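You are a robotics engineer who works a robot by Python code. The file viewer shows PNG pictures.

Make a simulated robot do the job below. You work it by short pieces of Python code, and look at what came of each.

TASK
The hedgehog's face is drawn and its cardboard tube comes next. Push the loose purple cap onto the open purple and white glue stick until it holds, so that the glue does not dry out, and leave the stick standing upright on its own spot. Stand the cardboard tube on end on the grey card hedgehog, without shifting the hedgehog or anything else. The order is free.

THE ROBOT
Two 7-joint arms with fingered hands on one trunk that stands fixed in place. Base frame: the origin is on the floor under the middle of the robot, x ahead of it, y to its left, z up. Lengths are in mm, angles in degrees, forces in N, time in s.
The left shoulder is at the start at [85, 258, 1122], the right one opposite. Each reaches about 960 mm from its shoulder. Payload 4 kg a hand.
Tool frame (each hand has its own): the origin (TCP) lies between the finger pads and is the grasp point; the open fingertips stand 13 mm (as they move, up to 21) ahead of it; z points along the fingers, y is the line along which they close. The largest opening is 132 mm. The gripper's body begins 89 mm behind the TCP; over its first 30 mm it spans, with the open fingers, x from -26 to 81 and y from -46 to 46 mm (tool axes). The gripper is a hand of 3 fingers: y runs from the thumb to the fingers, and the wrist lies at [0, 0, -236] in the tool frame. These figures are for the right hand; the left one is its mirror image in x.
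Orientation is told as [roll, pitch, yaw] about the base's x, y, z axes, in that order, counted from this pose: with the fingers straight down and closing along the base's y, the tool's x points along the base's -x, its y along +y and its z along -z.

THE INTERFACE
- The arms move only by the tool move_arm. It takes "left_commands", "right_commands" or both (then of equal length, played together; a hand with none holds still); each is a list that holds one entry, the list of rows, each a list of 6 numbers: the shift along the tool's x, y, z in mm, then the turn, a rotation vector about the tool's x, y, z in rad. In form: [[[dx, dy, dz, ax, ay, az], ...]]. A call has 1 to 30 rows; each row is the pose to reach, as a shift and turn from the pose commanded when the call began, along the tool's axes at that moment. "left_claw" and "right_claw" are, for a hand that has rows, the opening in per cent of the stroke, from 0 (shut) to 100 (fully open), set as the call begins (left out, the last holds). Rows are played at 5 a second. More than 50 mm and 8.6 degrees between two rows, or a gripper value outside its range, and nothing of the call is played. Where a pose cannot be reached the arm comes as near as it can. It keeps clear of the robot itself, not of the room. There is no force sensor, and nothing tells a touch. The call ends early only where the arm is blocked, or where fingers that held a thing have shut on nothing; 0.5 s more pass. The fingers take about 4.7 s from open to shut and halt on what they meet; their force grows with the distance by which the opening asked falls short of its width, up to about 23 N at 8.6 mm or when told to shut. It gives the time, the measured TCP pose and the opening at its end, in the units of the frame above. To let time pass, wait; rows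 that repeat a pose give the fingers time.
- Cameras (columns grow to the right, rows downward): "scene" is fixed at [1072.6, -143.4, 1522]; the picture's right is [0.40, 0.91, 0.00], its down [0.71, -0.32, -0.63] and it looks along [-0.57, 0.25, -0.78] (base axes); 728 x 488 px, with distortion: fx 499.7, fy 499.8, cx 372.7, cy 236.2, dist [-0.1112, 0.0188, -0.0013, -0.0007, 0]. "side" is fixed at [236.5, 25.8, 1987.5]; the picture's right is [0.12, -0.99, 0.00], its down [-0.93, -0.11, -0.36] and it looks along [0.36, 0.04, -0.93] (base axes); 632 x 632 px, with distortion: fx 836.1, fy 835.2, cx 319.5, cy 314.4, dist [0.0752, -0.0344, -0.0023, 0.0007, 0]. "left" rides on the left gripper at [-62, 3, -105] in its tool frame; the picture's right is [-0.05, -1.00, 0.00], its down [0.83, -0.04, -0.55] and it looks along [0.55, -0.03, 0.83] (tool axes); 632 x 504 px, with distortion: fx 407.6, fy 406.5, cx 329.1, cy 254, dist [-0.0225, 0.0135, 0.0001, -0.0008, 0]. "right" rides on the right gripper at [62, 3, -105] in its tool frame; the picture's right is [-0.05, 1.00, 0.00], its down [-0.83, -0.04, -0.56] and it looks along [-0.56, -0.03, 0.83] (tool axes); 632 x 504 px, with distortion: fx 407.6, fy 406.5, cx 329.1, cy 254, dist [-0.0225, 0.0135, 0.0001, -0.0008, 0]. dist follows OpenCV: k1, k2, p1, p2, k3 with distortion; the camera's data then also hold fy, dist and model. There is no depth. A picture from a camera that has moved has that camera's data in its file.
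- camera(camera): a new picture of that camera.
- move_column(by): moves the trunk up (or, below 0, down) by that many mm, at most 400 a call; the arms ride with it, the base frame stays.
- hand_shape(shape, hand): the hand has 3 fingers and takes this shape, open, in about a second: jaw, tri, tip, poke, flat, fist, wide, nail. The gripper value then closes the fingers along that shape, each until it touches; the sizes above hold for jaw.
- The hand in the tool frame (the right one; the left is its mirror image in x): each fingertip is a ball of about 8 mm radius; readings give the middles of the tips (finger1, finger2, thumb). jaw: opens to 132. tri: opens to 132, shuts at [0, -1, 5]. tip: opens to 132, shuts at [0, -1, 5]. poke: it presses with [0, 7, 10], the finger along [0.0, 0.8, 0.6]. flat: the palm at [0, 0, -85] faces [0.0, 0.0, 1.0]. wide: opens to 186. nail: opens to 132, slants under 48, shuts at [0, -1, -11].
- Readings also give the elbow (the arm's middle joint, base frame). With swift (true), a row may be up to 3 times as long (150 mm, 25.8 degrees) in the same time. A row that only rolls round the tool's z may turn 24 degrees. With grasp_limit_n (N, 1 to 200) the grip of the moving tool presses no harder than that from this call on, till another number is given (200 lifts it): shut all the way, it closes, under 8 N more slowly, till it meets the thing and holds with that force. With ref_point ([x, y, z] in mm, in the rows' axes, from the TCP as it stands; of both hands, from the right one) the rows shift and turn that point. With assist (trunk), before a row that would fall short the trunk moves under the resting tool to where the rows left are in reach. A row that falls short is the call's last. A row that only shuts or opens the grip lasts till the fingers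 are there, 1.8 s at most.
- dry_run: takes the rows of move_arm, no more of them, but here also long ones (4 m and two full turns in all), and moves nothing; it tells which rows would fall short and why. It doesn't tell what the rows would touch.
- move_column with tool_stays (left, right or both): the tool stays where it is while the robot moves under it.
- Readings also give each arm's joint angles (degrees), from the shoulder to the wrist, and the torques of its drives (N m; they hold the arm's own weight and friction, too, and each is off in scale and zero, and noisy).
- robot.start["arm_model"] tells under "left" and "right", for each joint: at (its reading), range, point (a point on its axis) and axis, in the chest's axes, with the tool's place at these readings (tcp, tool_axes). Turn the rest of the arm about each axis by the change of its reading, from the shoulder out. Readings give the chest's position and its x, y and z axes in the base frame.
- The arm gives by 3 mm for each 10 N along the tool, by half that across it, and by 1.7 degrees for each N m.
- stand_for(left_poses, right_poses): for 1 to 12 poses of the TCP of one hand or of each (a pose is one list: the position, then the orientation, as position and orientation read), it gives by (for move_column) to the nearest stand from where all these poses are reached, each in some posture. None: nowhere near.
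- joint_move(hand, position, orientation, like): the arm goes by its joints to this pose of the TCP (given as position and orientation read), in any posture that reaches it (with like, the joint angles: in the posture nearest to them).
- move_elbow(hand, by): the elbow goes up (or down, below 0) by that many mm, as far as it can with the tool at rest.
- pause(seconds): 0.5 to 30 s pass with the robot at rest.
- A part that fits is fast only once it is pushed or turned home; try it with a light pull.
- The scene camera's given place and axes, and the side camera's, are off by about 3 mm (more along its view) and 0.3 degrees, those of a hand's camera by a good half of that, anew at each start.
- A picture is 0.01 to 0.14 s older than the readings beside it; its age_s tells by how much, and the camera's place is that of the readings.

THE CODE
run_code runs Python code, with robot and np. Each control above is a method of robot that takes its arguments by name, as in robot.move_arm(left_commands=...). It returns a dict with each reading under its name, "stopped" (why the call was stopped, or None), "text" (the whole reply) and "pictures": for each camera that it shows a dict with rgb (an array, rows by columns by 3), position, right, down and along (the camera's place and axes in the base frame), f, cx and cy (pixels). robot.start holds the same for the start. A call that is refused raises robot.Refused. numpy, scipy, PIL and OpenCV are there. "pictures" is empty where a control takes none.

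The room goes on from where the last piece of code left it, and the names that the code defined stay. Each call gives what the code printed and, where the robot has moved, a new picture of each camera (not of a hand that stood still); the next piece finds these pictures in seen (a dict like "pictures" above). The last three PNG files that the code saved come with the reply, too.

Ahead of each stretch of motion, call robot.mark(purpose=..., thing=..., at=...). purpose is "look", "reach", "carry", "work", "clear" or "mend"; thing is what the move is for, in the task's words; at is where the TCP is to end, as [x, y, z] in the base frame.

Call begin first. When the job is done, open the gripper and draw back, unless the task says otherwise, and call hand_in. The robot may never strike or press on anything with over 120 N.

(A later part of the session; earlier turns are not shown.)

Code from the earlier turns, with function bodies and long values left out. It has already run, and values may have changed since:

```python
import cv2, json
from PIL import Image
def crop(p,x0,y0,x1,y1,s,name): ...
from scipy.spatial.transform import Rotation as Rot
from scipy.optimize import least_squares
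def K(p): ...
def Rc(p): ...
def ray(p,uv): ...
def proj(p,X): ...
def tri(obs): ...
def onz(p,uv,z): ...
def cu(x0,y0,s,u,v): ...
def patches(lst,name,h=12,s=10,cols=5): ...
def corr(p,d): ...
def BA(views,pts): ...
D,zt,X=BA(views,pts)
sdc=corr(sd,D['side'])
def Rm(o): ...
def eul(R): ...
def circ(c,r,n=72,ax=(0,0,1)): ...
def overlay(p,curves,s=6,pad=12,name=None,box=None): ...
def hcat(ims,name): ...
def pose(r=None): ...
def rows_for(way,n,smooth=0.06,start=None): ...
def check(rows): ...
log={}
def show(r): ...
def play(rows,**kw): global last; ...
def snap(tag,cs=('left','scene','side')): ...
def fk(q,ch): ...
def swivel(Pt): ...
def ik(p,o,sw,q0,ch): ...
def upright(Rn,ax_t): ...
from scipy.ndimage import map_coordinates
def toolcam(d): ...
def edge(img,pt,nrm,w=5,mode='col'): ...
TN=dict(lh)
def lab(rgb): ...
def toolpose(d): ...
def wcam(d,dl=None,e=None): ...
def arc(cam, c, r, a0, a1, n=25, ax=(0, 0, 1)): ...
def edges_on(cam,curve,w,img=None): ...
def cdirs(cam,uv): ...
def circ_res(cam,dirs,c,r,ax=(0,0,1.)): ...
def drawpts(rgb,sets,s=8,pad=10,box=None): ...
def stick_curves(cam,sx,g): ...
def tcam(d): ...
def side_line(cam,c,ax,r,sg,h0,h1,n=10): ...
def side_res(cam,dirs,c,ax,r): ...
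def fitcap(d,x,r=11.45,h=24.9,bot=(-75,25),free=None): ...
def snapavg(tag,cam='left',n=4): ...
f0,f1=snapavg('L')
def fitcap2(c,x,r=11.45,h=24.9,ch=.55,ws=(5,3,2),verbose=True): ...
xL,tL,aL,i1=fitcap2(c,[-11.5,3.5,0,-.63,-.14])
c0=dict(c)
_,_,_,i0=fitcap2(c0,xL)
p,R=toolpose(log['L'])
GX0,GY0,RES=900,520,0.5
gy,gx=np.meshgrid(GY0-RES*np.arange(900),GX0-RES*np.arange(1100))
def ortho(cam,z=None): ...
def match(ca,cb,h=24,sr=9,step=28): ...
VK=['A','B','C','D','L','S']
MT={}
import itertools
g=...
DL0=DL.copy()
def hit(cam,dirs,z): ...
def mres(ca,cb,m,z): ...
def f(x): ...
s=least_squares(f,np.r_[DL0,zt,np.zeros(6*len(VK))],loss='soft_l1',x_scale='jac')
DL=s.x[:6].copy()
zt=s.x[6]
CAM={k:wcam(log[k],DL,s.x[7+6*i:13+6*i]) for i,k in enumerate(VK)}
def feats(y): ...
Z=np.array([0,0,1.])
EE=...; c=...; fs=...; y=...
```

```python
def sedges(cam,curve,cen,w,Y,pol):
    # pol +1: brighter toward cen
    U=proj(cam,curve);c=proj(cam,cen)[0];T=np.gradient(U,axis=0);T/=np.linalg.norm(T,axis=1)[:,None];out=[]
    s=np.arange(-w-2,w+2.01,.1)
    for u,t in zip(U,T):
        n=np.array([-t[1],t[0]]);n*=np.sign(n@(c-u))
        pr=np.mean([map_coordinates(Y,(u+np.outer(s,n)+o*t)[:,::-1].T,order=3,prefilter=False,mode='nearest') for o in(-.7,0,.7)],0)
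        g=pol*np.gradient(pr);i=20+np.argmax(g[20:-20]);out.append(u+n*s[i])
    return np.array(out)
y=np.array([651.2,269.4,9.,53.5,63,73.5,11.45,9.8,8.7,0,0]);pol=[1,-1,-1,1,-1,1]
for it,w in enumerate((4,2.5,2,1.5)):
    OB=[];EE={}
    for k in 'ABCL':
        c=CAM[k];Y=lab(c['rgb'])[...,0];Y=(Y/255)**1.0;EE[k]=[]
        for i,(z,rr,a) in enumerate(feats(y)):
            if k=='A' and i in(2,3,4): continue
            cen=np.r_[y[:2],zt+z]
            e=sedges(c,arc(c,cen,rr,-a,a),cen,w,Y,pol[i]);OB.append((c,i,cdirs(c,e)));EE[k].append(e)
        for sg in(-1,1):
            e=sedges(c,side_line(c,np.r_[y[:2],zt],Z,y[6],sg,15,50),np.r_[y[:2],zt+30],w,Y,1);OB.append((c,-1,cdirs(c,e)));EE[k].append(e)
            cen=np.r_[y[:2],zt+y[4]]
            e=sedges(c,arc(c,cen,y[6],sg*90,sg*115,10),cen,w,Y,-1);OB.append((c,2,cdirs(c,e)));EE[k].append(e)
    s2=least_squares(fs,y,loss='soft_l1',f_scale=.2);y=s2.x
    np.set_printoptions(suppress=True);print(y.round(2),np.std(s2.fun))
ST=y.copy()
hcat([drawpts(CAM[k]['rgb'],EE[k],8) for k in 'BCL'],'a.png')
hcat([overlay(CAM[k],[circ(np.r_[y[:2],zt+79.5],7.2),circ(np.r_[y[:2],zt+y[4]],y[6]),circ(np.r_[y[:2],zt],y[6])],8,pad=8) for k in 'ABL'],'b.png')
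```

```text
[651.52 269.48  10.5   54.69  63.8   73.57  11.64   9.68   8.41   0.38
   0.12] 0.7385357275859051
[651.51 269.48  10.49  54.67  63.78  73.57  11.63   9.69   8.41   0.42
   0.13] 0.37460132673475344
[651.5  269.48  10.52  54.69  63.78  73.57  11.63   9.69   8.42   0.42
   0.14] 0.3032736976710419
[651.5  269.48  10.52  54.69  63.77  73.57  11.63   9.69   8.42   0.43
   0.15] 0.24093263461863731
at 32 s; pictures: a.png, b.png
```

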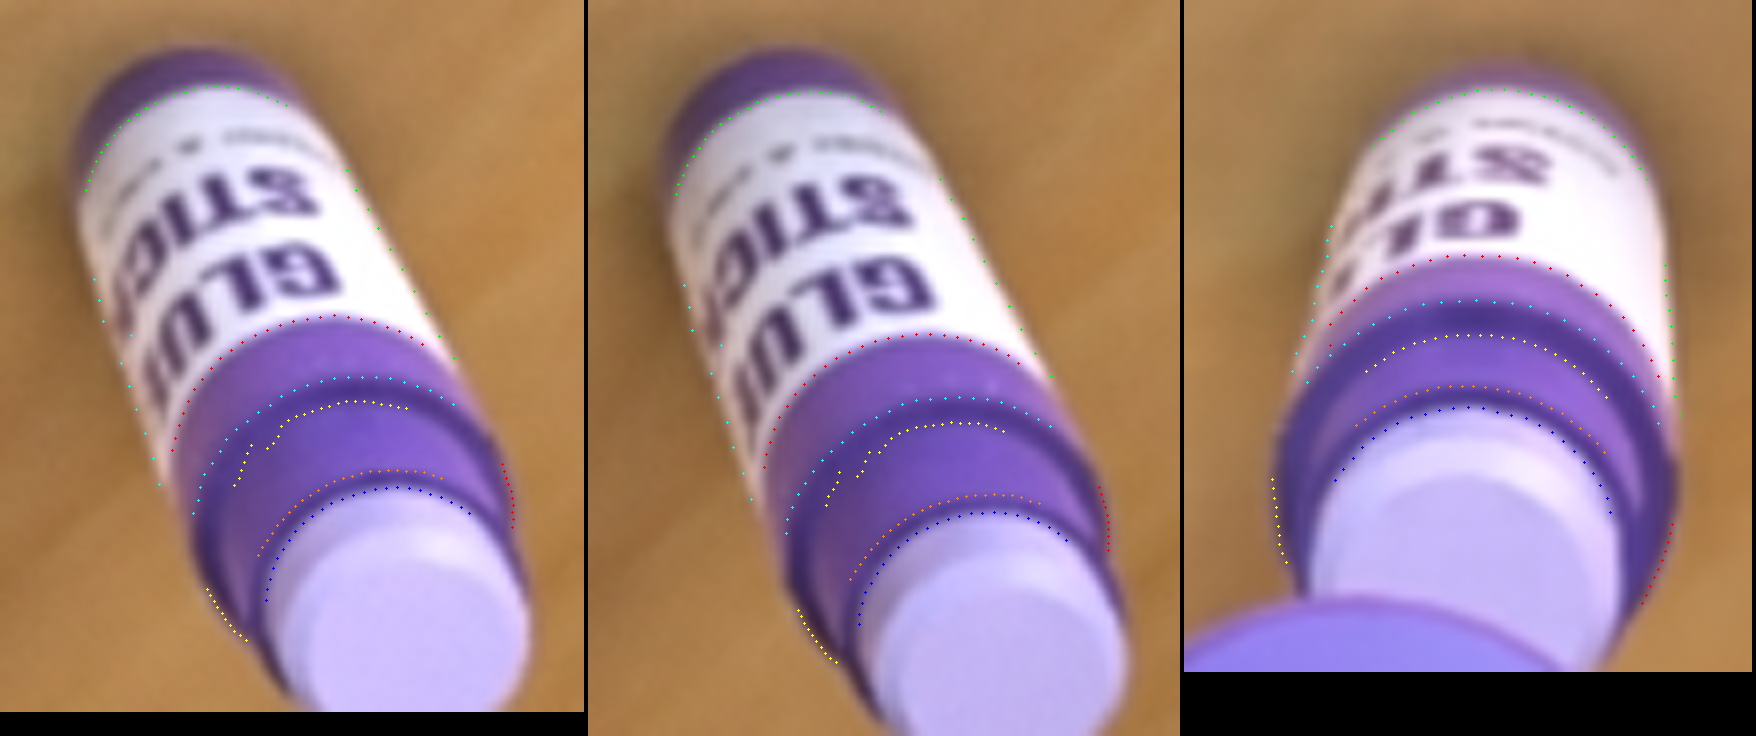

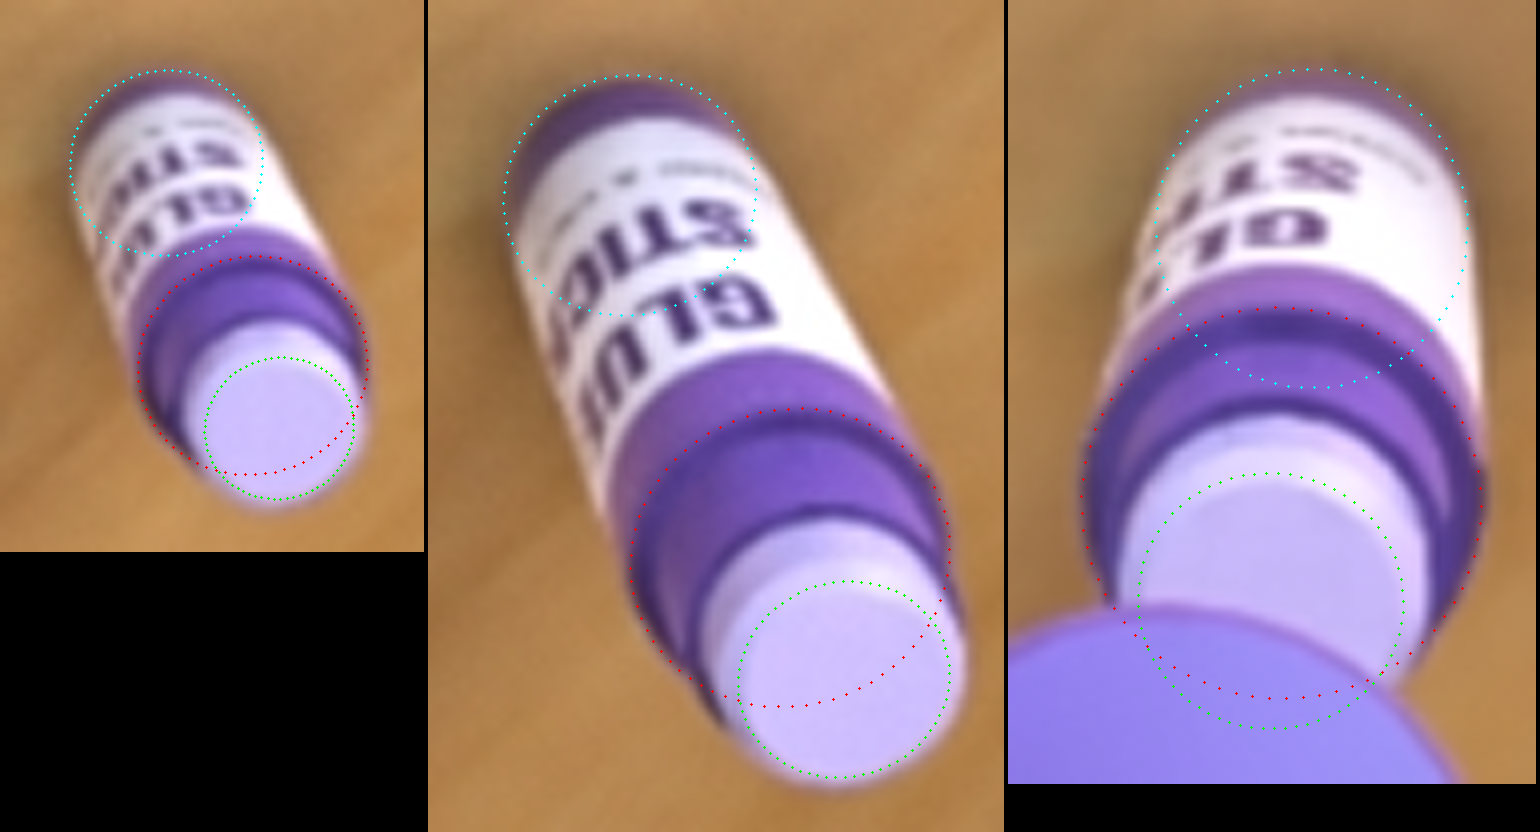

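```python
SX=np.array([651.4,269.5])
def tool_from_cam(c):
    t=corr(TN,DL);R=Rc(c).T@Rc(t);return c['position']-R@t['position'],R
CR,CH=11.55,25.1
xL,tL,aL,i1=fitcap2(tcam(log['L']),xL,r=CR,h=CH)
p,R=tool_from_cam(CAM['L'])
Rt=upright(R,aL);pt=np.r_[SX,830.5]-Rt@(tL-CH*aL);print(pt,eul(Rt))
rows=rows_for([(pt,Rt)],13,start=(p,R))
print([(p+R@r_[:3]+R@Rot.from_rotvec(r_[3:]).as_matrix()@(tL-CH*aL)).round(1).tolist() for r_ in rows[::2]])
dr=robot.dry_run(left_commands=[rows.tolist()]);print(dr['text'])
def localize(tag,refs=('A','B','C','L')):
    d=log[tag];e=np.zeros(6)
    c=wcam(d);ms=[(CAM[k],match(CAM[k],c)) for k in refs];ms=[m for m in ms if m[1]]
    def f(e):
        c=wcam(d,None,e);return np.concatenate([e/np.array([.7,.7,.7,.1,.1,.1])]+[mres(ck,c,m,zt) for ck,m in ms])
    s=least_squares(f,e,loss='soft_l1');CAM[tag]=wcam(d,None,s.x)
    print('loc',s.x.round(2),[len(m[0]) for _,m in ms],np.median(np.abs(s.fun)).round(2))
    p,R=tool_from_cam(CAM[tag]);print('tool',p.round(2),eul(R).round(2));return p,R
def state(tag,x0):
    snap(tag);snapavg(tag,n=3);snapavg(tag,'scene',3)
    p,R=localize(tag)
    x,t,a,im=fitcap2(tcam(log[tag]),x0,r=CR,h=CH)
    b=p+R@(t-CH*a);aw=R@a
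    print('cap bottom',b.round(2),'off',(b[:2]-SX).round(2),'tilt',np.degrees(aw[:2]).round(2))
    Image.fromarray(im).save('a.png')
    scn=corr(log[tag]['scene'],D['scene'])
    hcat([overlay(scn,[circ(b,CR,ax=aw),circ(b+CH*aw,CR,ax=aw),circ(np.r_[SX,zt],11.6),circ(np.r_[SX,zt+54.7],11.6)],12,box=(460,212,516,280)),cv2.resize(scn['rgb'][212:280,460:516],None,fx=12,fy=12,interpolation=cv2.INTER_CUBIC)],'b.png')
    return dict(p=p,R=R,x=x,t=t,a=a,b=b)
if dr['text'].startswith('every row'):
    robot.mark(purpose='carry',thing='purple cap',at=pt.round(1).tolist())
    r=play(rows);sM=state('M',xL)
```

```text
top [-12.77   3.21  -1.76] axis [-0.546 -0.119 -0.829] bottom [ 0.94  6.19 19.06] 0.14
[641.61680519 265.50441727 847.54972633] [ -8.14663536 -33.10281969   3.31700002]
[[650.1, 274.8, 867.4], [650.3, 274.2, 862.9], [650.6, 273.1, 855.1], [651.0, 271.8, 846.1], [651.2, 270.6, 838.0], [651.4, 269.8, 832.5], [651.4, 269.5, 830.5]]
every row is in reach
left fingertips at the last pose, as now bent (base frame): [[655.0, 284.0, 846.0], [631.0, 263.0, 842.0], [643.0, 253.0, 846.0]]
stopped None
time_s 34.7
left_position [641.1, 265.2, 847.5]
left_orientation [-7.7, -33.1, 3.3]
left_gripper_width 9.6
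left_fingertips [[-12.0, 19.1, 5.9], [11.8, -2.3, -2.4], [-0.2, -13.2, 3.9]]
left_joint angles [111.0, 74.7, -84.0, 137.5, 65.0, -72.6, 157.3]
left_joint torques [12.96, 0.13, 6.68, 0.37, -1.07, 0.13, 0.15]
left_elbow [256.4, 575.5, 993.6]
loc [ 1.3   0.76  0.4  -0.12 -0.02 -0.08] [99, 62, 58, 9] 0.24
tool [642.75 264.66 847.62] [ -7.89 -33.12   3.25]
top [-13.64   2.14  -4.59] axis [-0.512 -0.124 -0.85 ] bottom [-0.79  5.25 16.75] 0.64
cap bottom [652.69 268.13 833.55] off [ 1.29 -1.37] tilt [-2.31 -0.48]
at 35 s; pictures: scene, left, side, a.png, b.png
```

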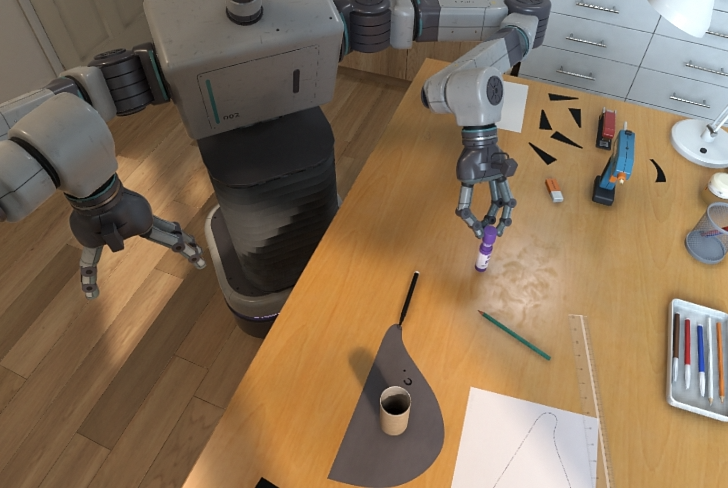

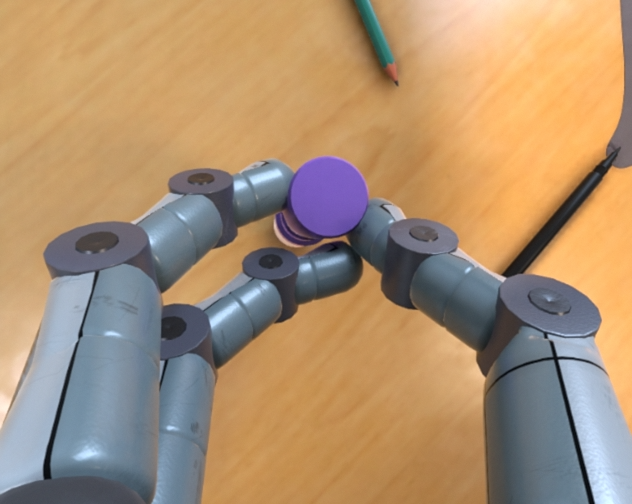

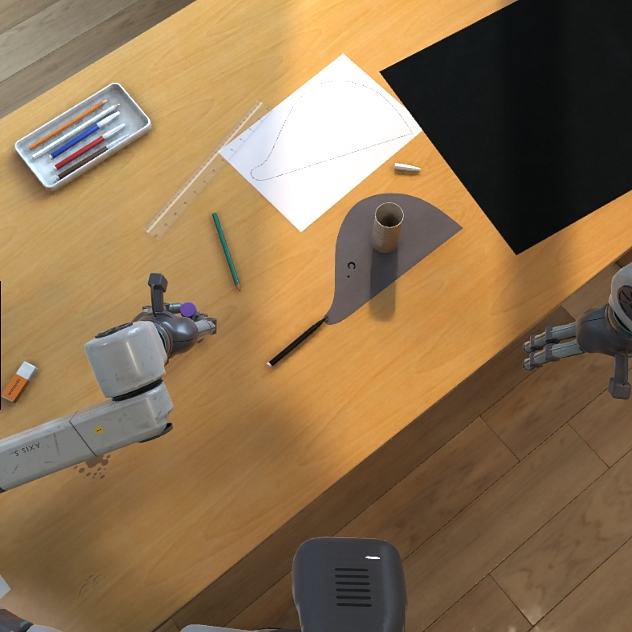

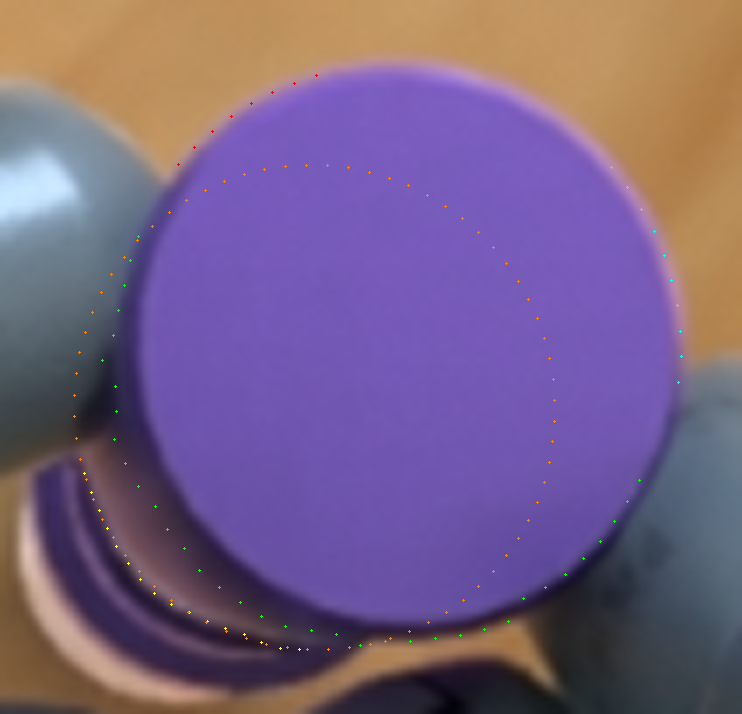

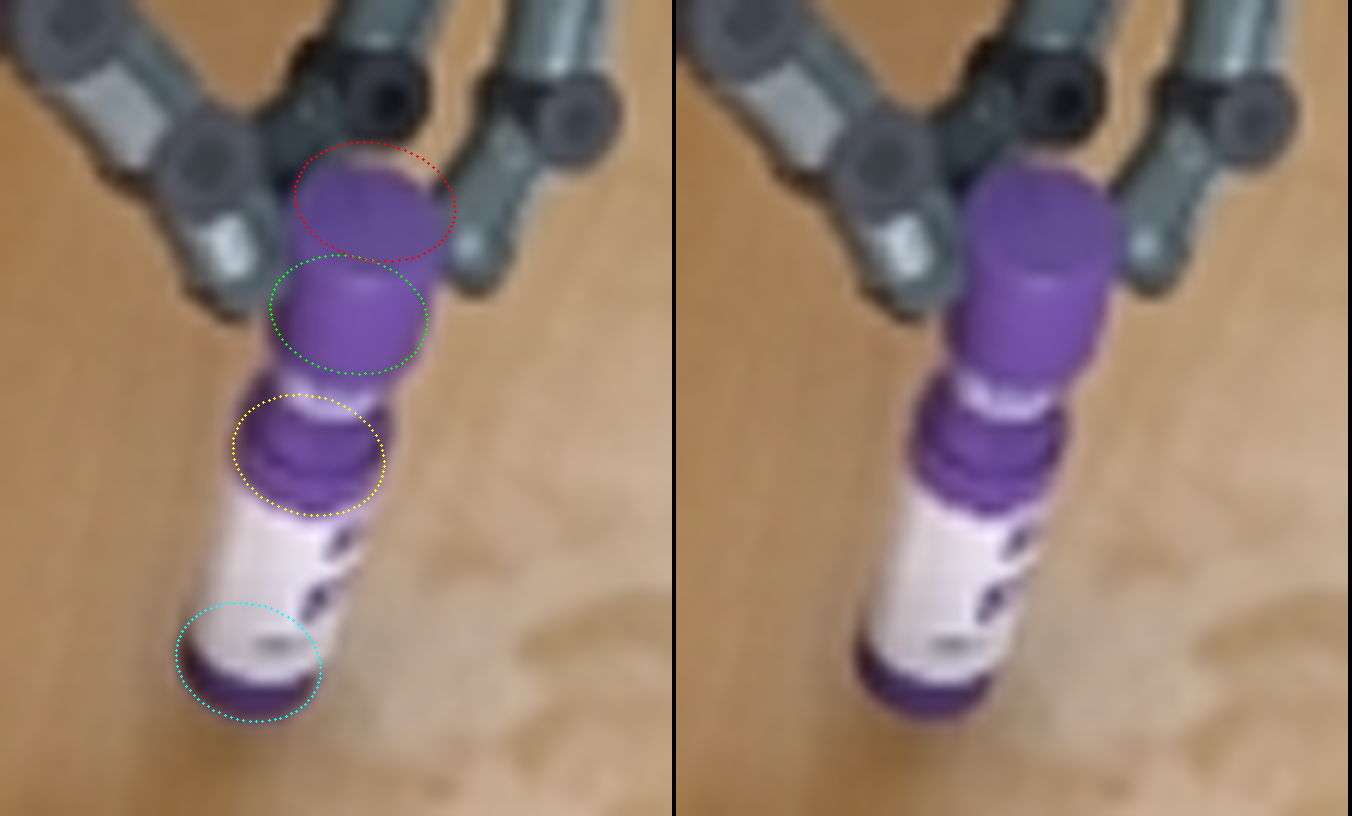

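```python
def fitcap2(c,x,r=11.55,h=25.1,ch=.55,ws=(7,4,2,1.5),verbose=True):
    img=lab(c['rgb']);x=np.array(x,float);Y=img[...,0];Cb=img[...,2]
    def un(x):
        a=np.array([x[3],x[4],-1]);return x[:3],a/np.linalg.norm(a)
    def iarc(cen,rr,a,a0,a1,n):
        e1=c['right']-a*(c['right']@a);e1/=np.linalg.norm(e1);e2=np.cross(e1,a)
        t=np.radians(np.linspace(a0,a1,n));return cen+rr*(np.outer(np.cos(t),e1)+np.outer(np.sin(t),e2))
    for w in ws:
        t,a=un(x)
        E=[sedges(c,iarc(t,r-ch,a,25,205,36),t,w,Y,1),sedges(c,iarc(t-ch*a,r,a,-138,-75,14),t,w,Cb,1),sedges(c,iarc(t-ch*a,r,a,-70,3,16),t,w,Cb,1),sedges(c,iarc(t-h*a,r,a,100,165,16),t-h*a,min(w,2.5),Y,1)]
        dd=[cdirs(c,e) for e in E]
        def f(x):
            t,a=un(x);return np.r_[circ_res(c,dd[0],t,r-ch,a),circ_res(c,dd[1],t-ch*a,r,a),circ_res(c,dd[2],t-ch*a,r,a),circ_res(c,dd[3],t-h*a,r,a)]
        s=least_squares(f,x,loss='soft_l1',f_scale=.3);x=s.x
    t,a=un(x)
    if verbose: print('top',t.round(2),'axis',a.round(3),'bottom',(t-h*a).round(2),np.std(s.fun).round(2))
    return x,t,a,drawpts(c['rgb'],E+[proj(c,circ(t-h*a,r,ax=a))],8,pad=14)
def restate(tag,x0):
    p,R=tool_from_cam(CAM[tag])
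    x,t,a,im=fitcap2(tcam(log[tag]),x0)
    b=p+R@(t-CH*a);aw=R@a
    print('cap bottom',b.round(2),'off',(b[:2]-SX).round(2),'tilt',np.degrees(aw[:2]).round(2))
    c=CAM[tag]
    im2=overlay(c,[arc(c,np.r_[SX,zt+z],rr,-60,60) for z,rr in[(10.5,11.75),(63.8,11.63),(63.8,9.69),(73.6,9.69)]],14,pad=10)
    hcat([im,im2],'a.png')
    cv=[circ(b,CR,ax=aw),circ(b+CH*aw,CR,ax=aw),circ(np.r_[SX,zt],11.6),circ(np.r_[SX,zt+54.7],11.6)]
    hcat([overlay(corr(log[tag][k],D[k]),cv,12,pad=10) for k in('scene','side')]+[overlay(sdc,cv[2:]+[circ(np.r_[SX,zt+80],7.2)],12,pad=10)],'b.png')
    return dict(p=p,R=R,x=x,t=t,a=a,b=b)
sM=restate('M',[-12.8,1.6,-1.2,-.66,-.19])
```

```text
top [-12.76   1.45  -1.42] axis [-0.53  -0.173 -0.83 ] bottom [ 0.55  5.8  19.41] 0.29
cap bottom [653.04 268.33 830.54] off [ 1.64 -1.17] tilt [-0.84 -3.36]
at 35 s; pictures: a.png, b.png
```

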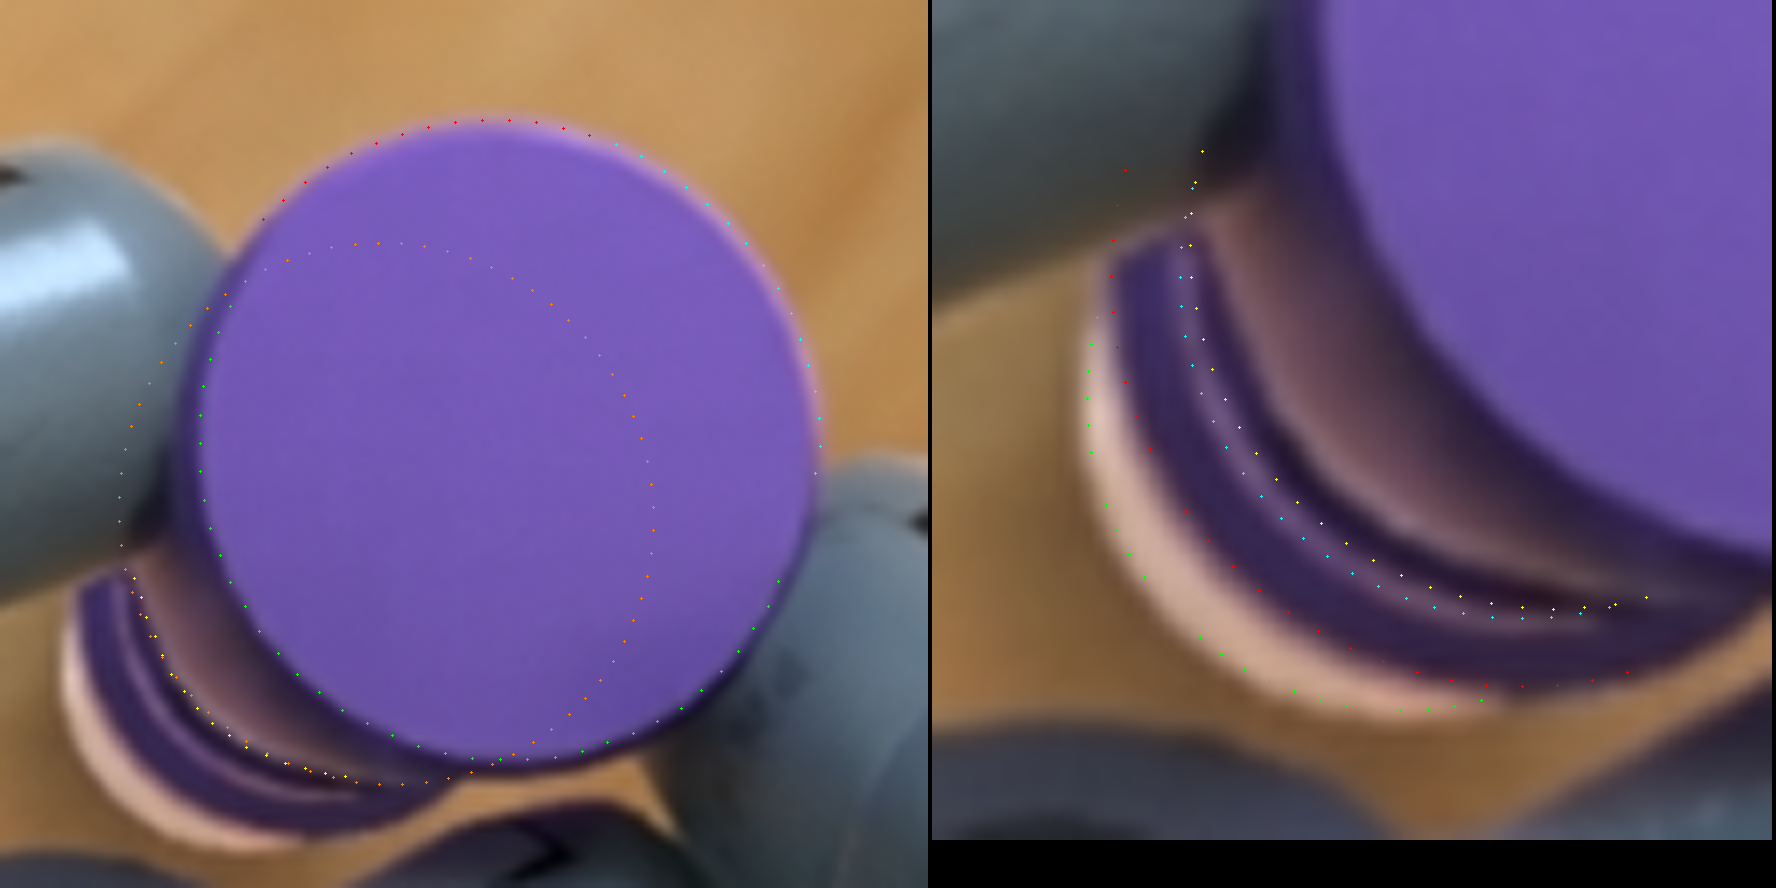

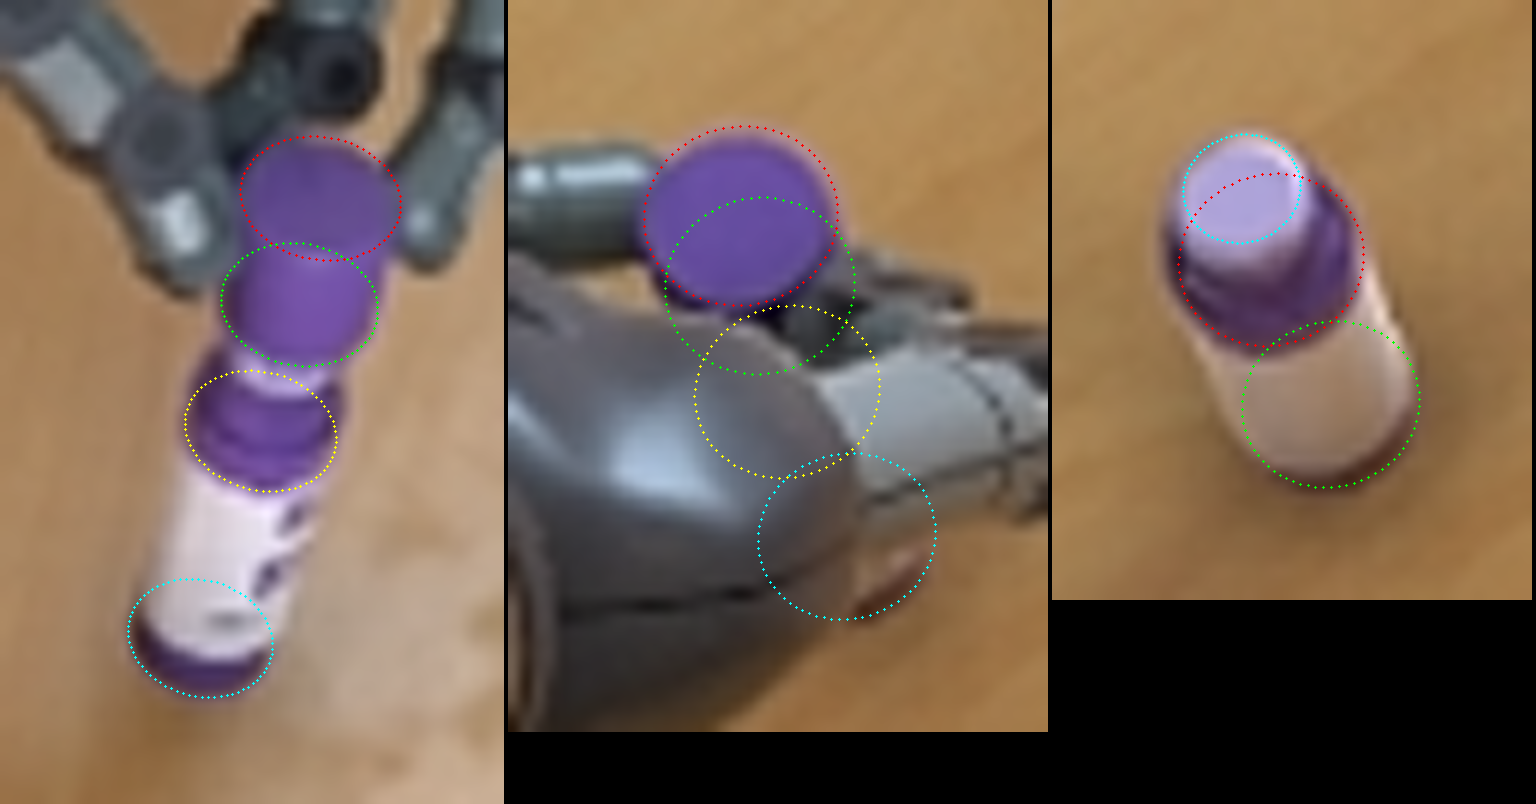

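```python
CR,CH=11.68,25.1
import functools
_fc=fitcap2
fitcap2=functools.partial(_fc,r=CR,h=CH)
SX=np.array([651.2,269.7])
sM=restate('M',sM['x'])
def state(tag,x0):
    snap(tag);snapavg(tag,n=3);snapavg(tag,'scene',3)
    localize(tag);return restate(tag,x0)
s_=sM
a_use=s_['R'].T@(s_['R']@s_['a']+np.radians([-.3,.3,0]));a_use/=np.linalg.norm(a_use)
Rt=upright(s_['R'],a_use);pt=np.r_[SX,821.5]-Rt@(s_['t']-CH*a_use);print(pt,eul(Rt))
robot.mark(purpose='carry',thing='purple cap',at=pt.round(1).tolist())
r=play(rows_for([(pt+[0,0,4],Rt),(pt,Rt)],6,smooth=.1,start=(s_['p'],s_['R'])))
sN=state('N',sM['x'])
```

```text
top [-12.19   1.41  -0.22] axis [-0.531 -0.174 -0.829] bottom [ 1.13  5.79 20.6 ] 0.29
cap bottom [653.2  268.17 829.24] off [ 2.   -1.53] tilt [-0.8  -3.42]
[640.97277977 267.34122502 840.23431439] [-11.48581984 -31.78897376   5.18167461]
stopped None
time_s 36.3
left_position [639.6, 267.5, 839.5]
left_orientation [-11.3, -31.8, 5.2]
left_gripper_width 9.6
left_fingertips [[-12.0, 19.1, 5.9], [11.8, -2.3, -2.4], [-0.2, -13.2, 3.9]]
left_joint angles [109.9, 76.5, -83.6, 137.3, 66.9, -69.5, 156.7]
left_joint torques [12.39, 0.29, 7.04, 0.85, -1.08, 0.23, 0.09]
left_elbow [248.0, 581.3, 995.5]
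loc [ 0.86  0.17  0.59  0.03 -0.08 -0.05] [96, 57, 54, 10] 0.26
tool [640.48 267.02 839.81] [-11.27 -31.81   5.12]
top [-12.14   1.41  -0.12] axis [-0.525 -0.171 -0.834] bottom [ 1.03  5.71 20.81] 0.34
cap bottom [650.77 269.47 820.97] off [-0.43 -0.23] tilt [-0.13 -0.29]
at 36 s; pictures: scene, left, side, a.png, b.png
```

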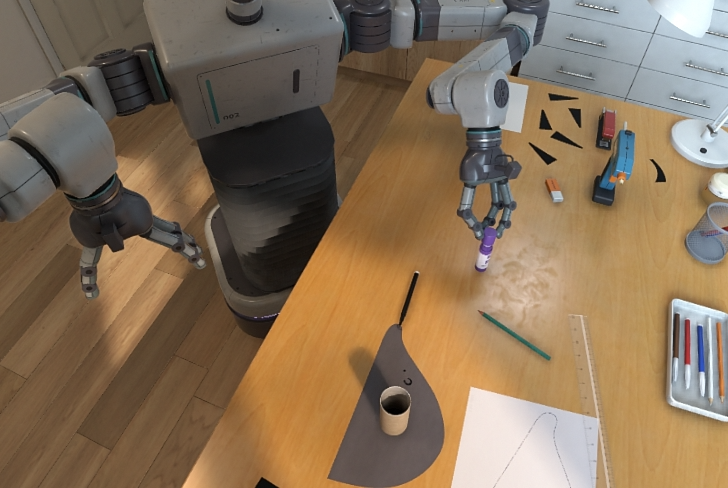

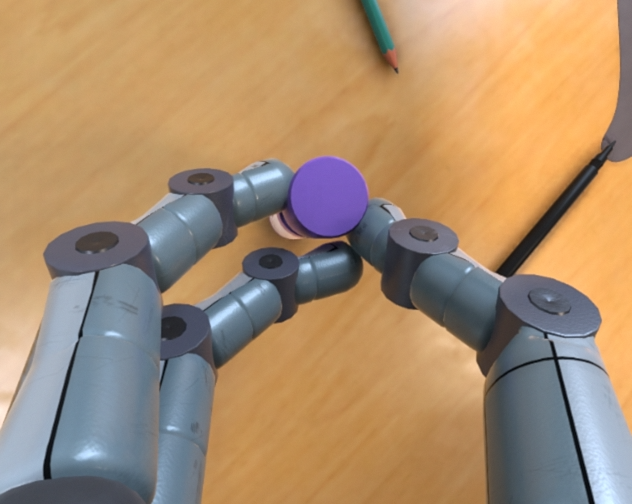

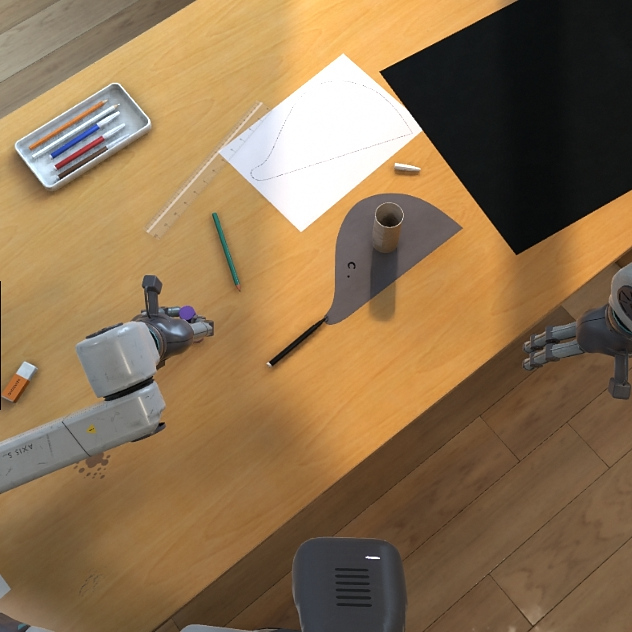

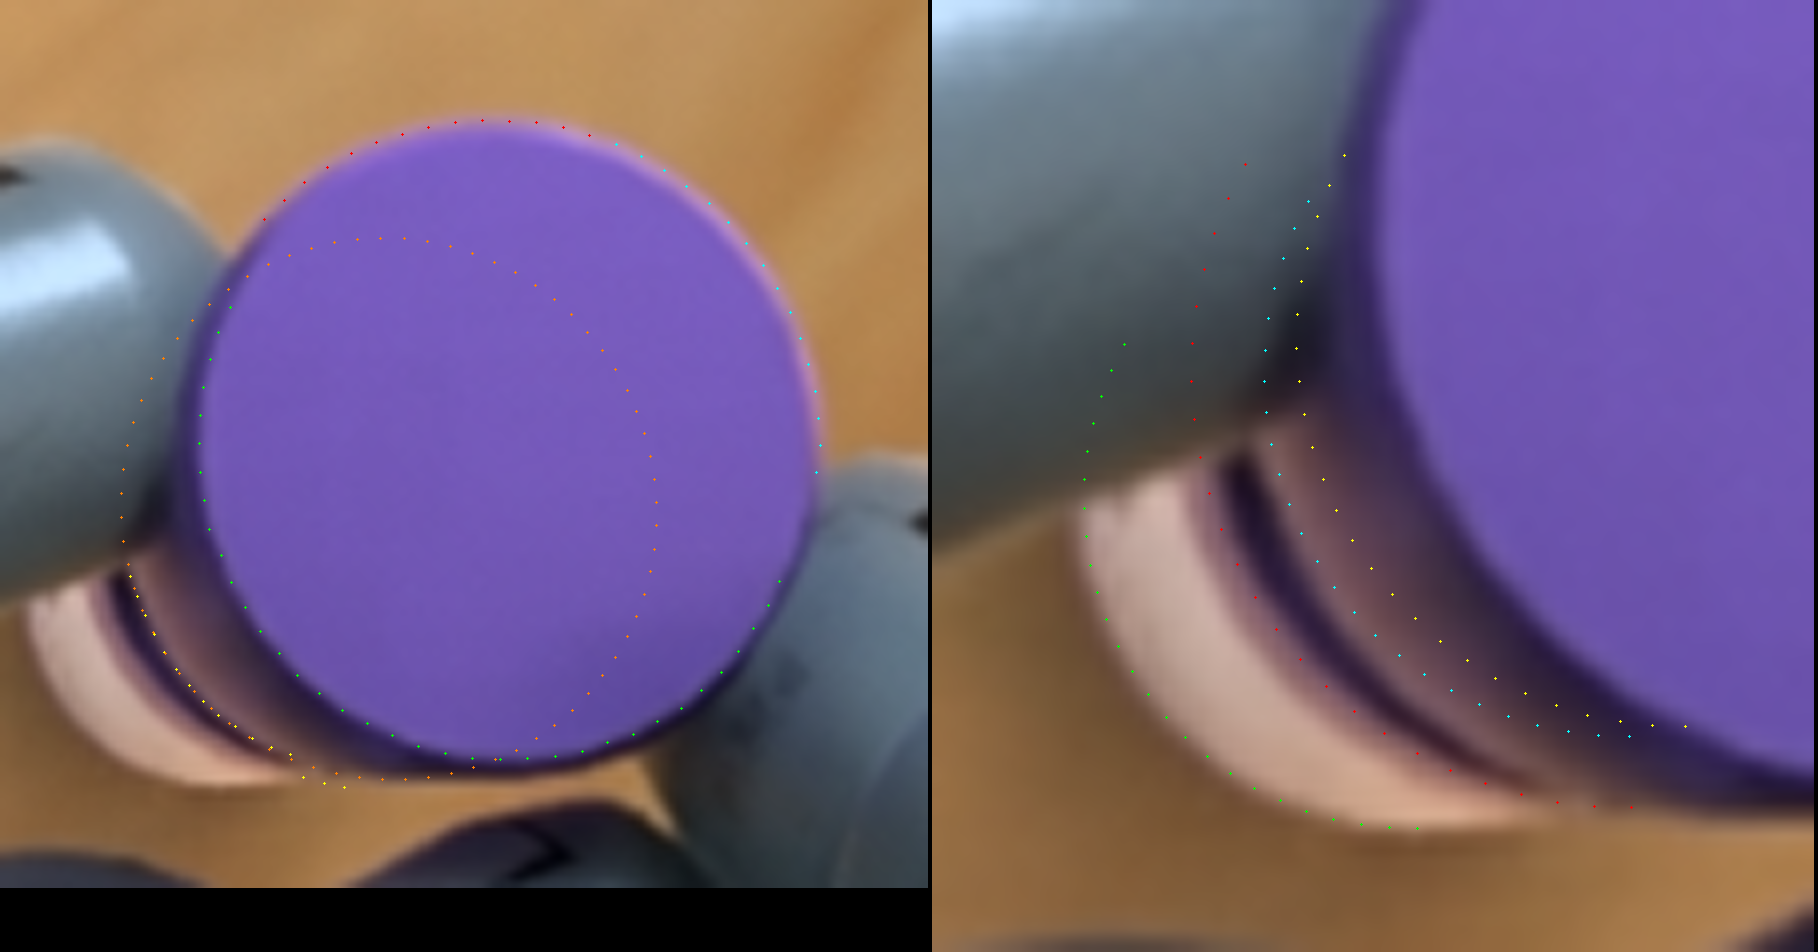

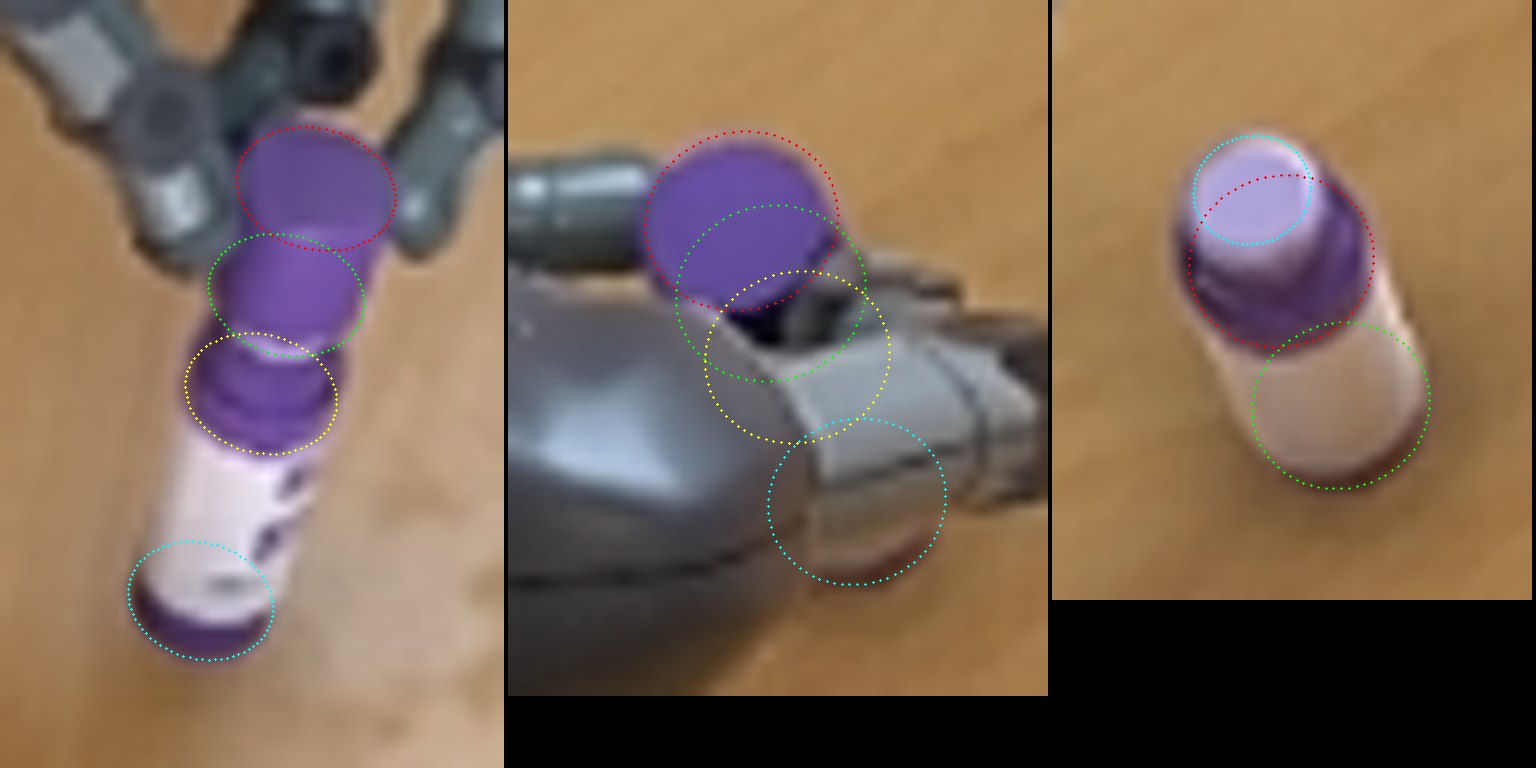

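```python
s_=sN
robot.mark(purpose='work',thing='purple cap',at=(s_['p']+[.5,.15,-20]).round(1).tolist())
r=play(rows_for([(s_['p']+[.5,.15,-3],s_['R']),(s_['p']+[.5,.15,-10],s_['R'])],6,start=(s_['p'],s_['R'])))
sO=state('O',sN['x'])
```

```text
stopped None
time_s 38.0
left_position [639.2, 267.3, 832.5]
left_orientation [-11.9, -31.8, 5.5]
left_gripper_width 10.3
left_fingertips [[-11.6, 18.1, 5.1], [11.8, -2.3, -2.4], [-0.2, -13.2, 3.9]]
left_joint angles [108.8, 76.9, -83.9, 137.3, 65.9, -68.1, 156.8]
left_joint torques [10.04, 0.44, 5.02, 1.29, -0.4, -0.12, 0.0]
left_elbow [246.2, 579.7, 988.4]
loc [ 1.26  0.22 -0.32  0.06 -0.07 -0.06] [87, 53, 51, 12] 0.28
tool [640.55 267.36 832.39] [-11.8  -31.87   5.36]
top [-12.38   1.05  -0.62] axis [-0.529 -0.175 -0.83 ] bottom [ 0.9   5.45 20.22] 0.14
cap bottom [650.67 269.52 814.16] off [-0.53 -0.18] tilt [ 0.08 -0.1 ]
at 38 s; pictures: scene, left, side, a.png, b.png
```

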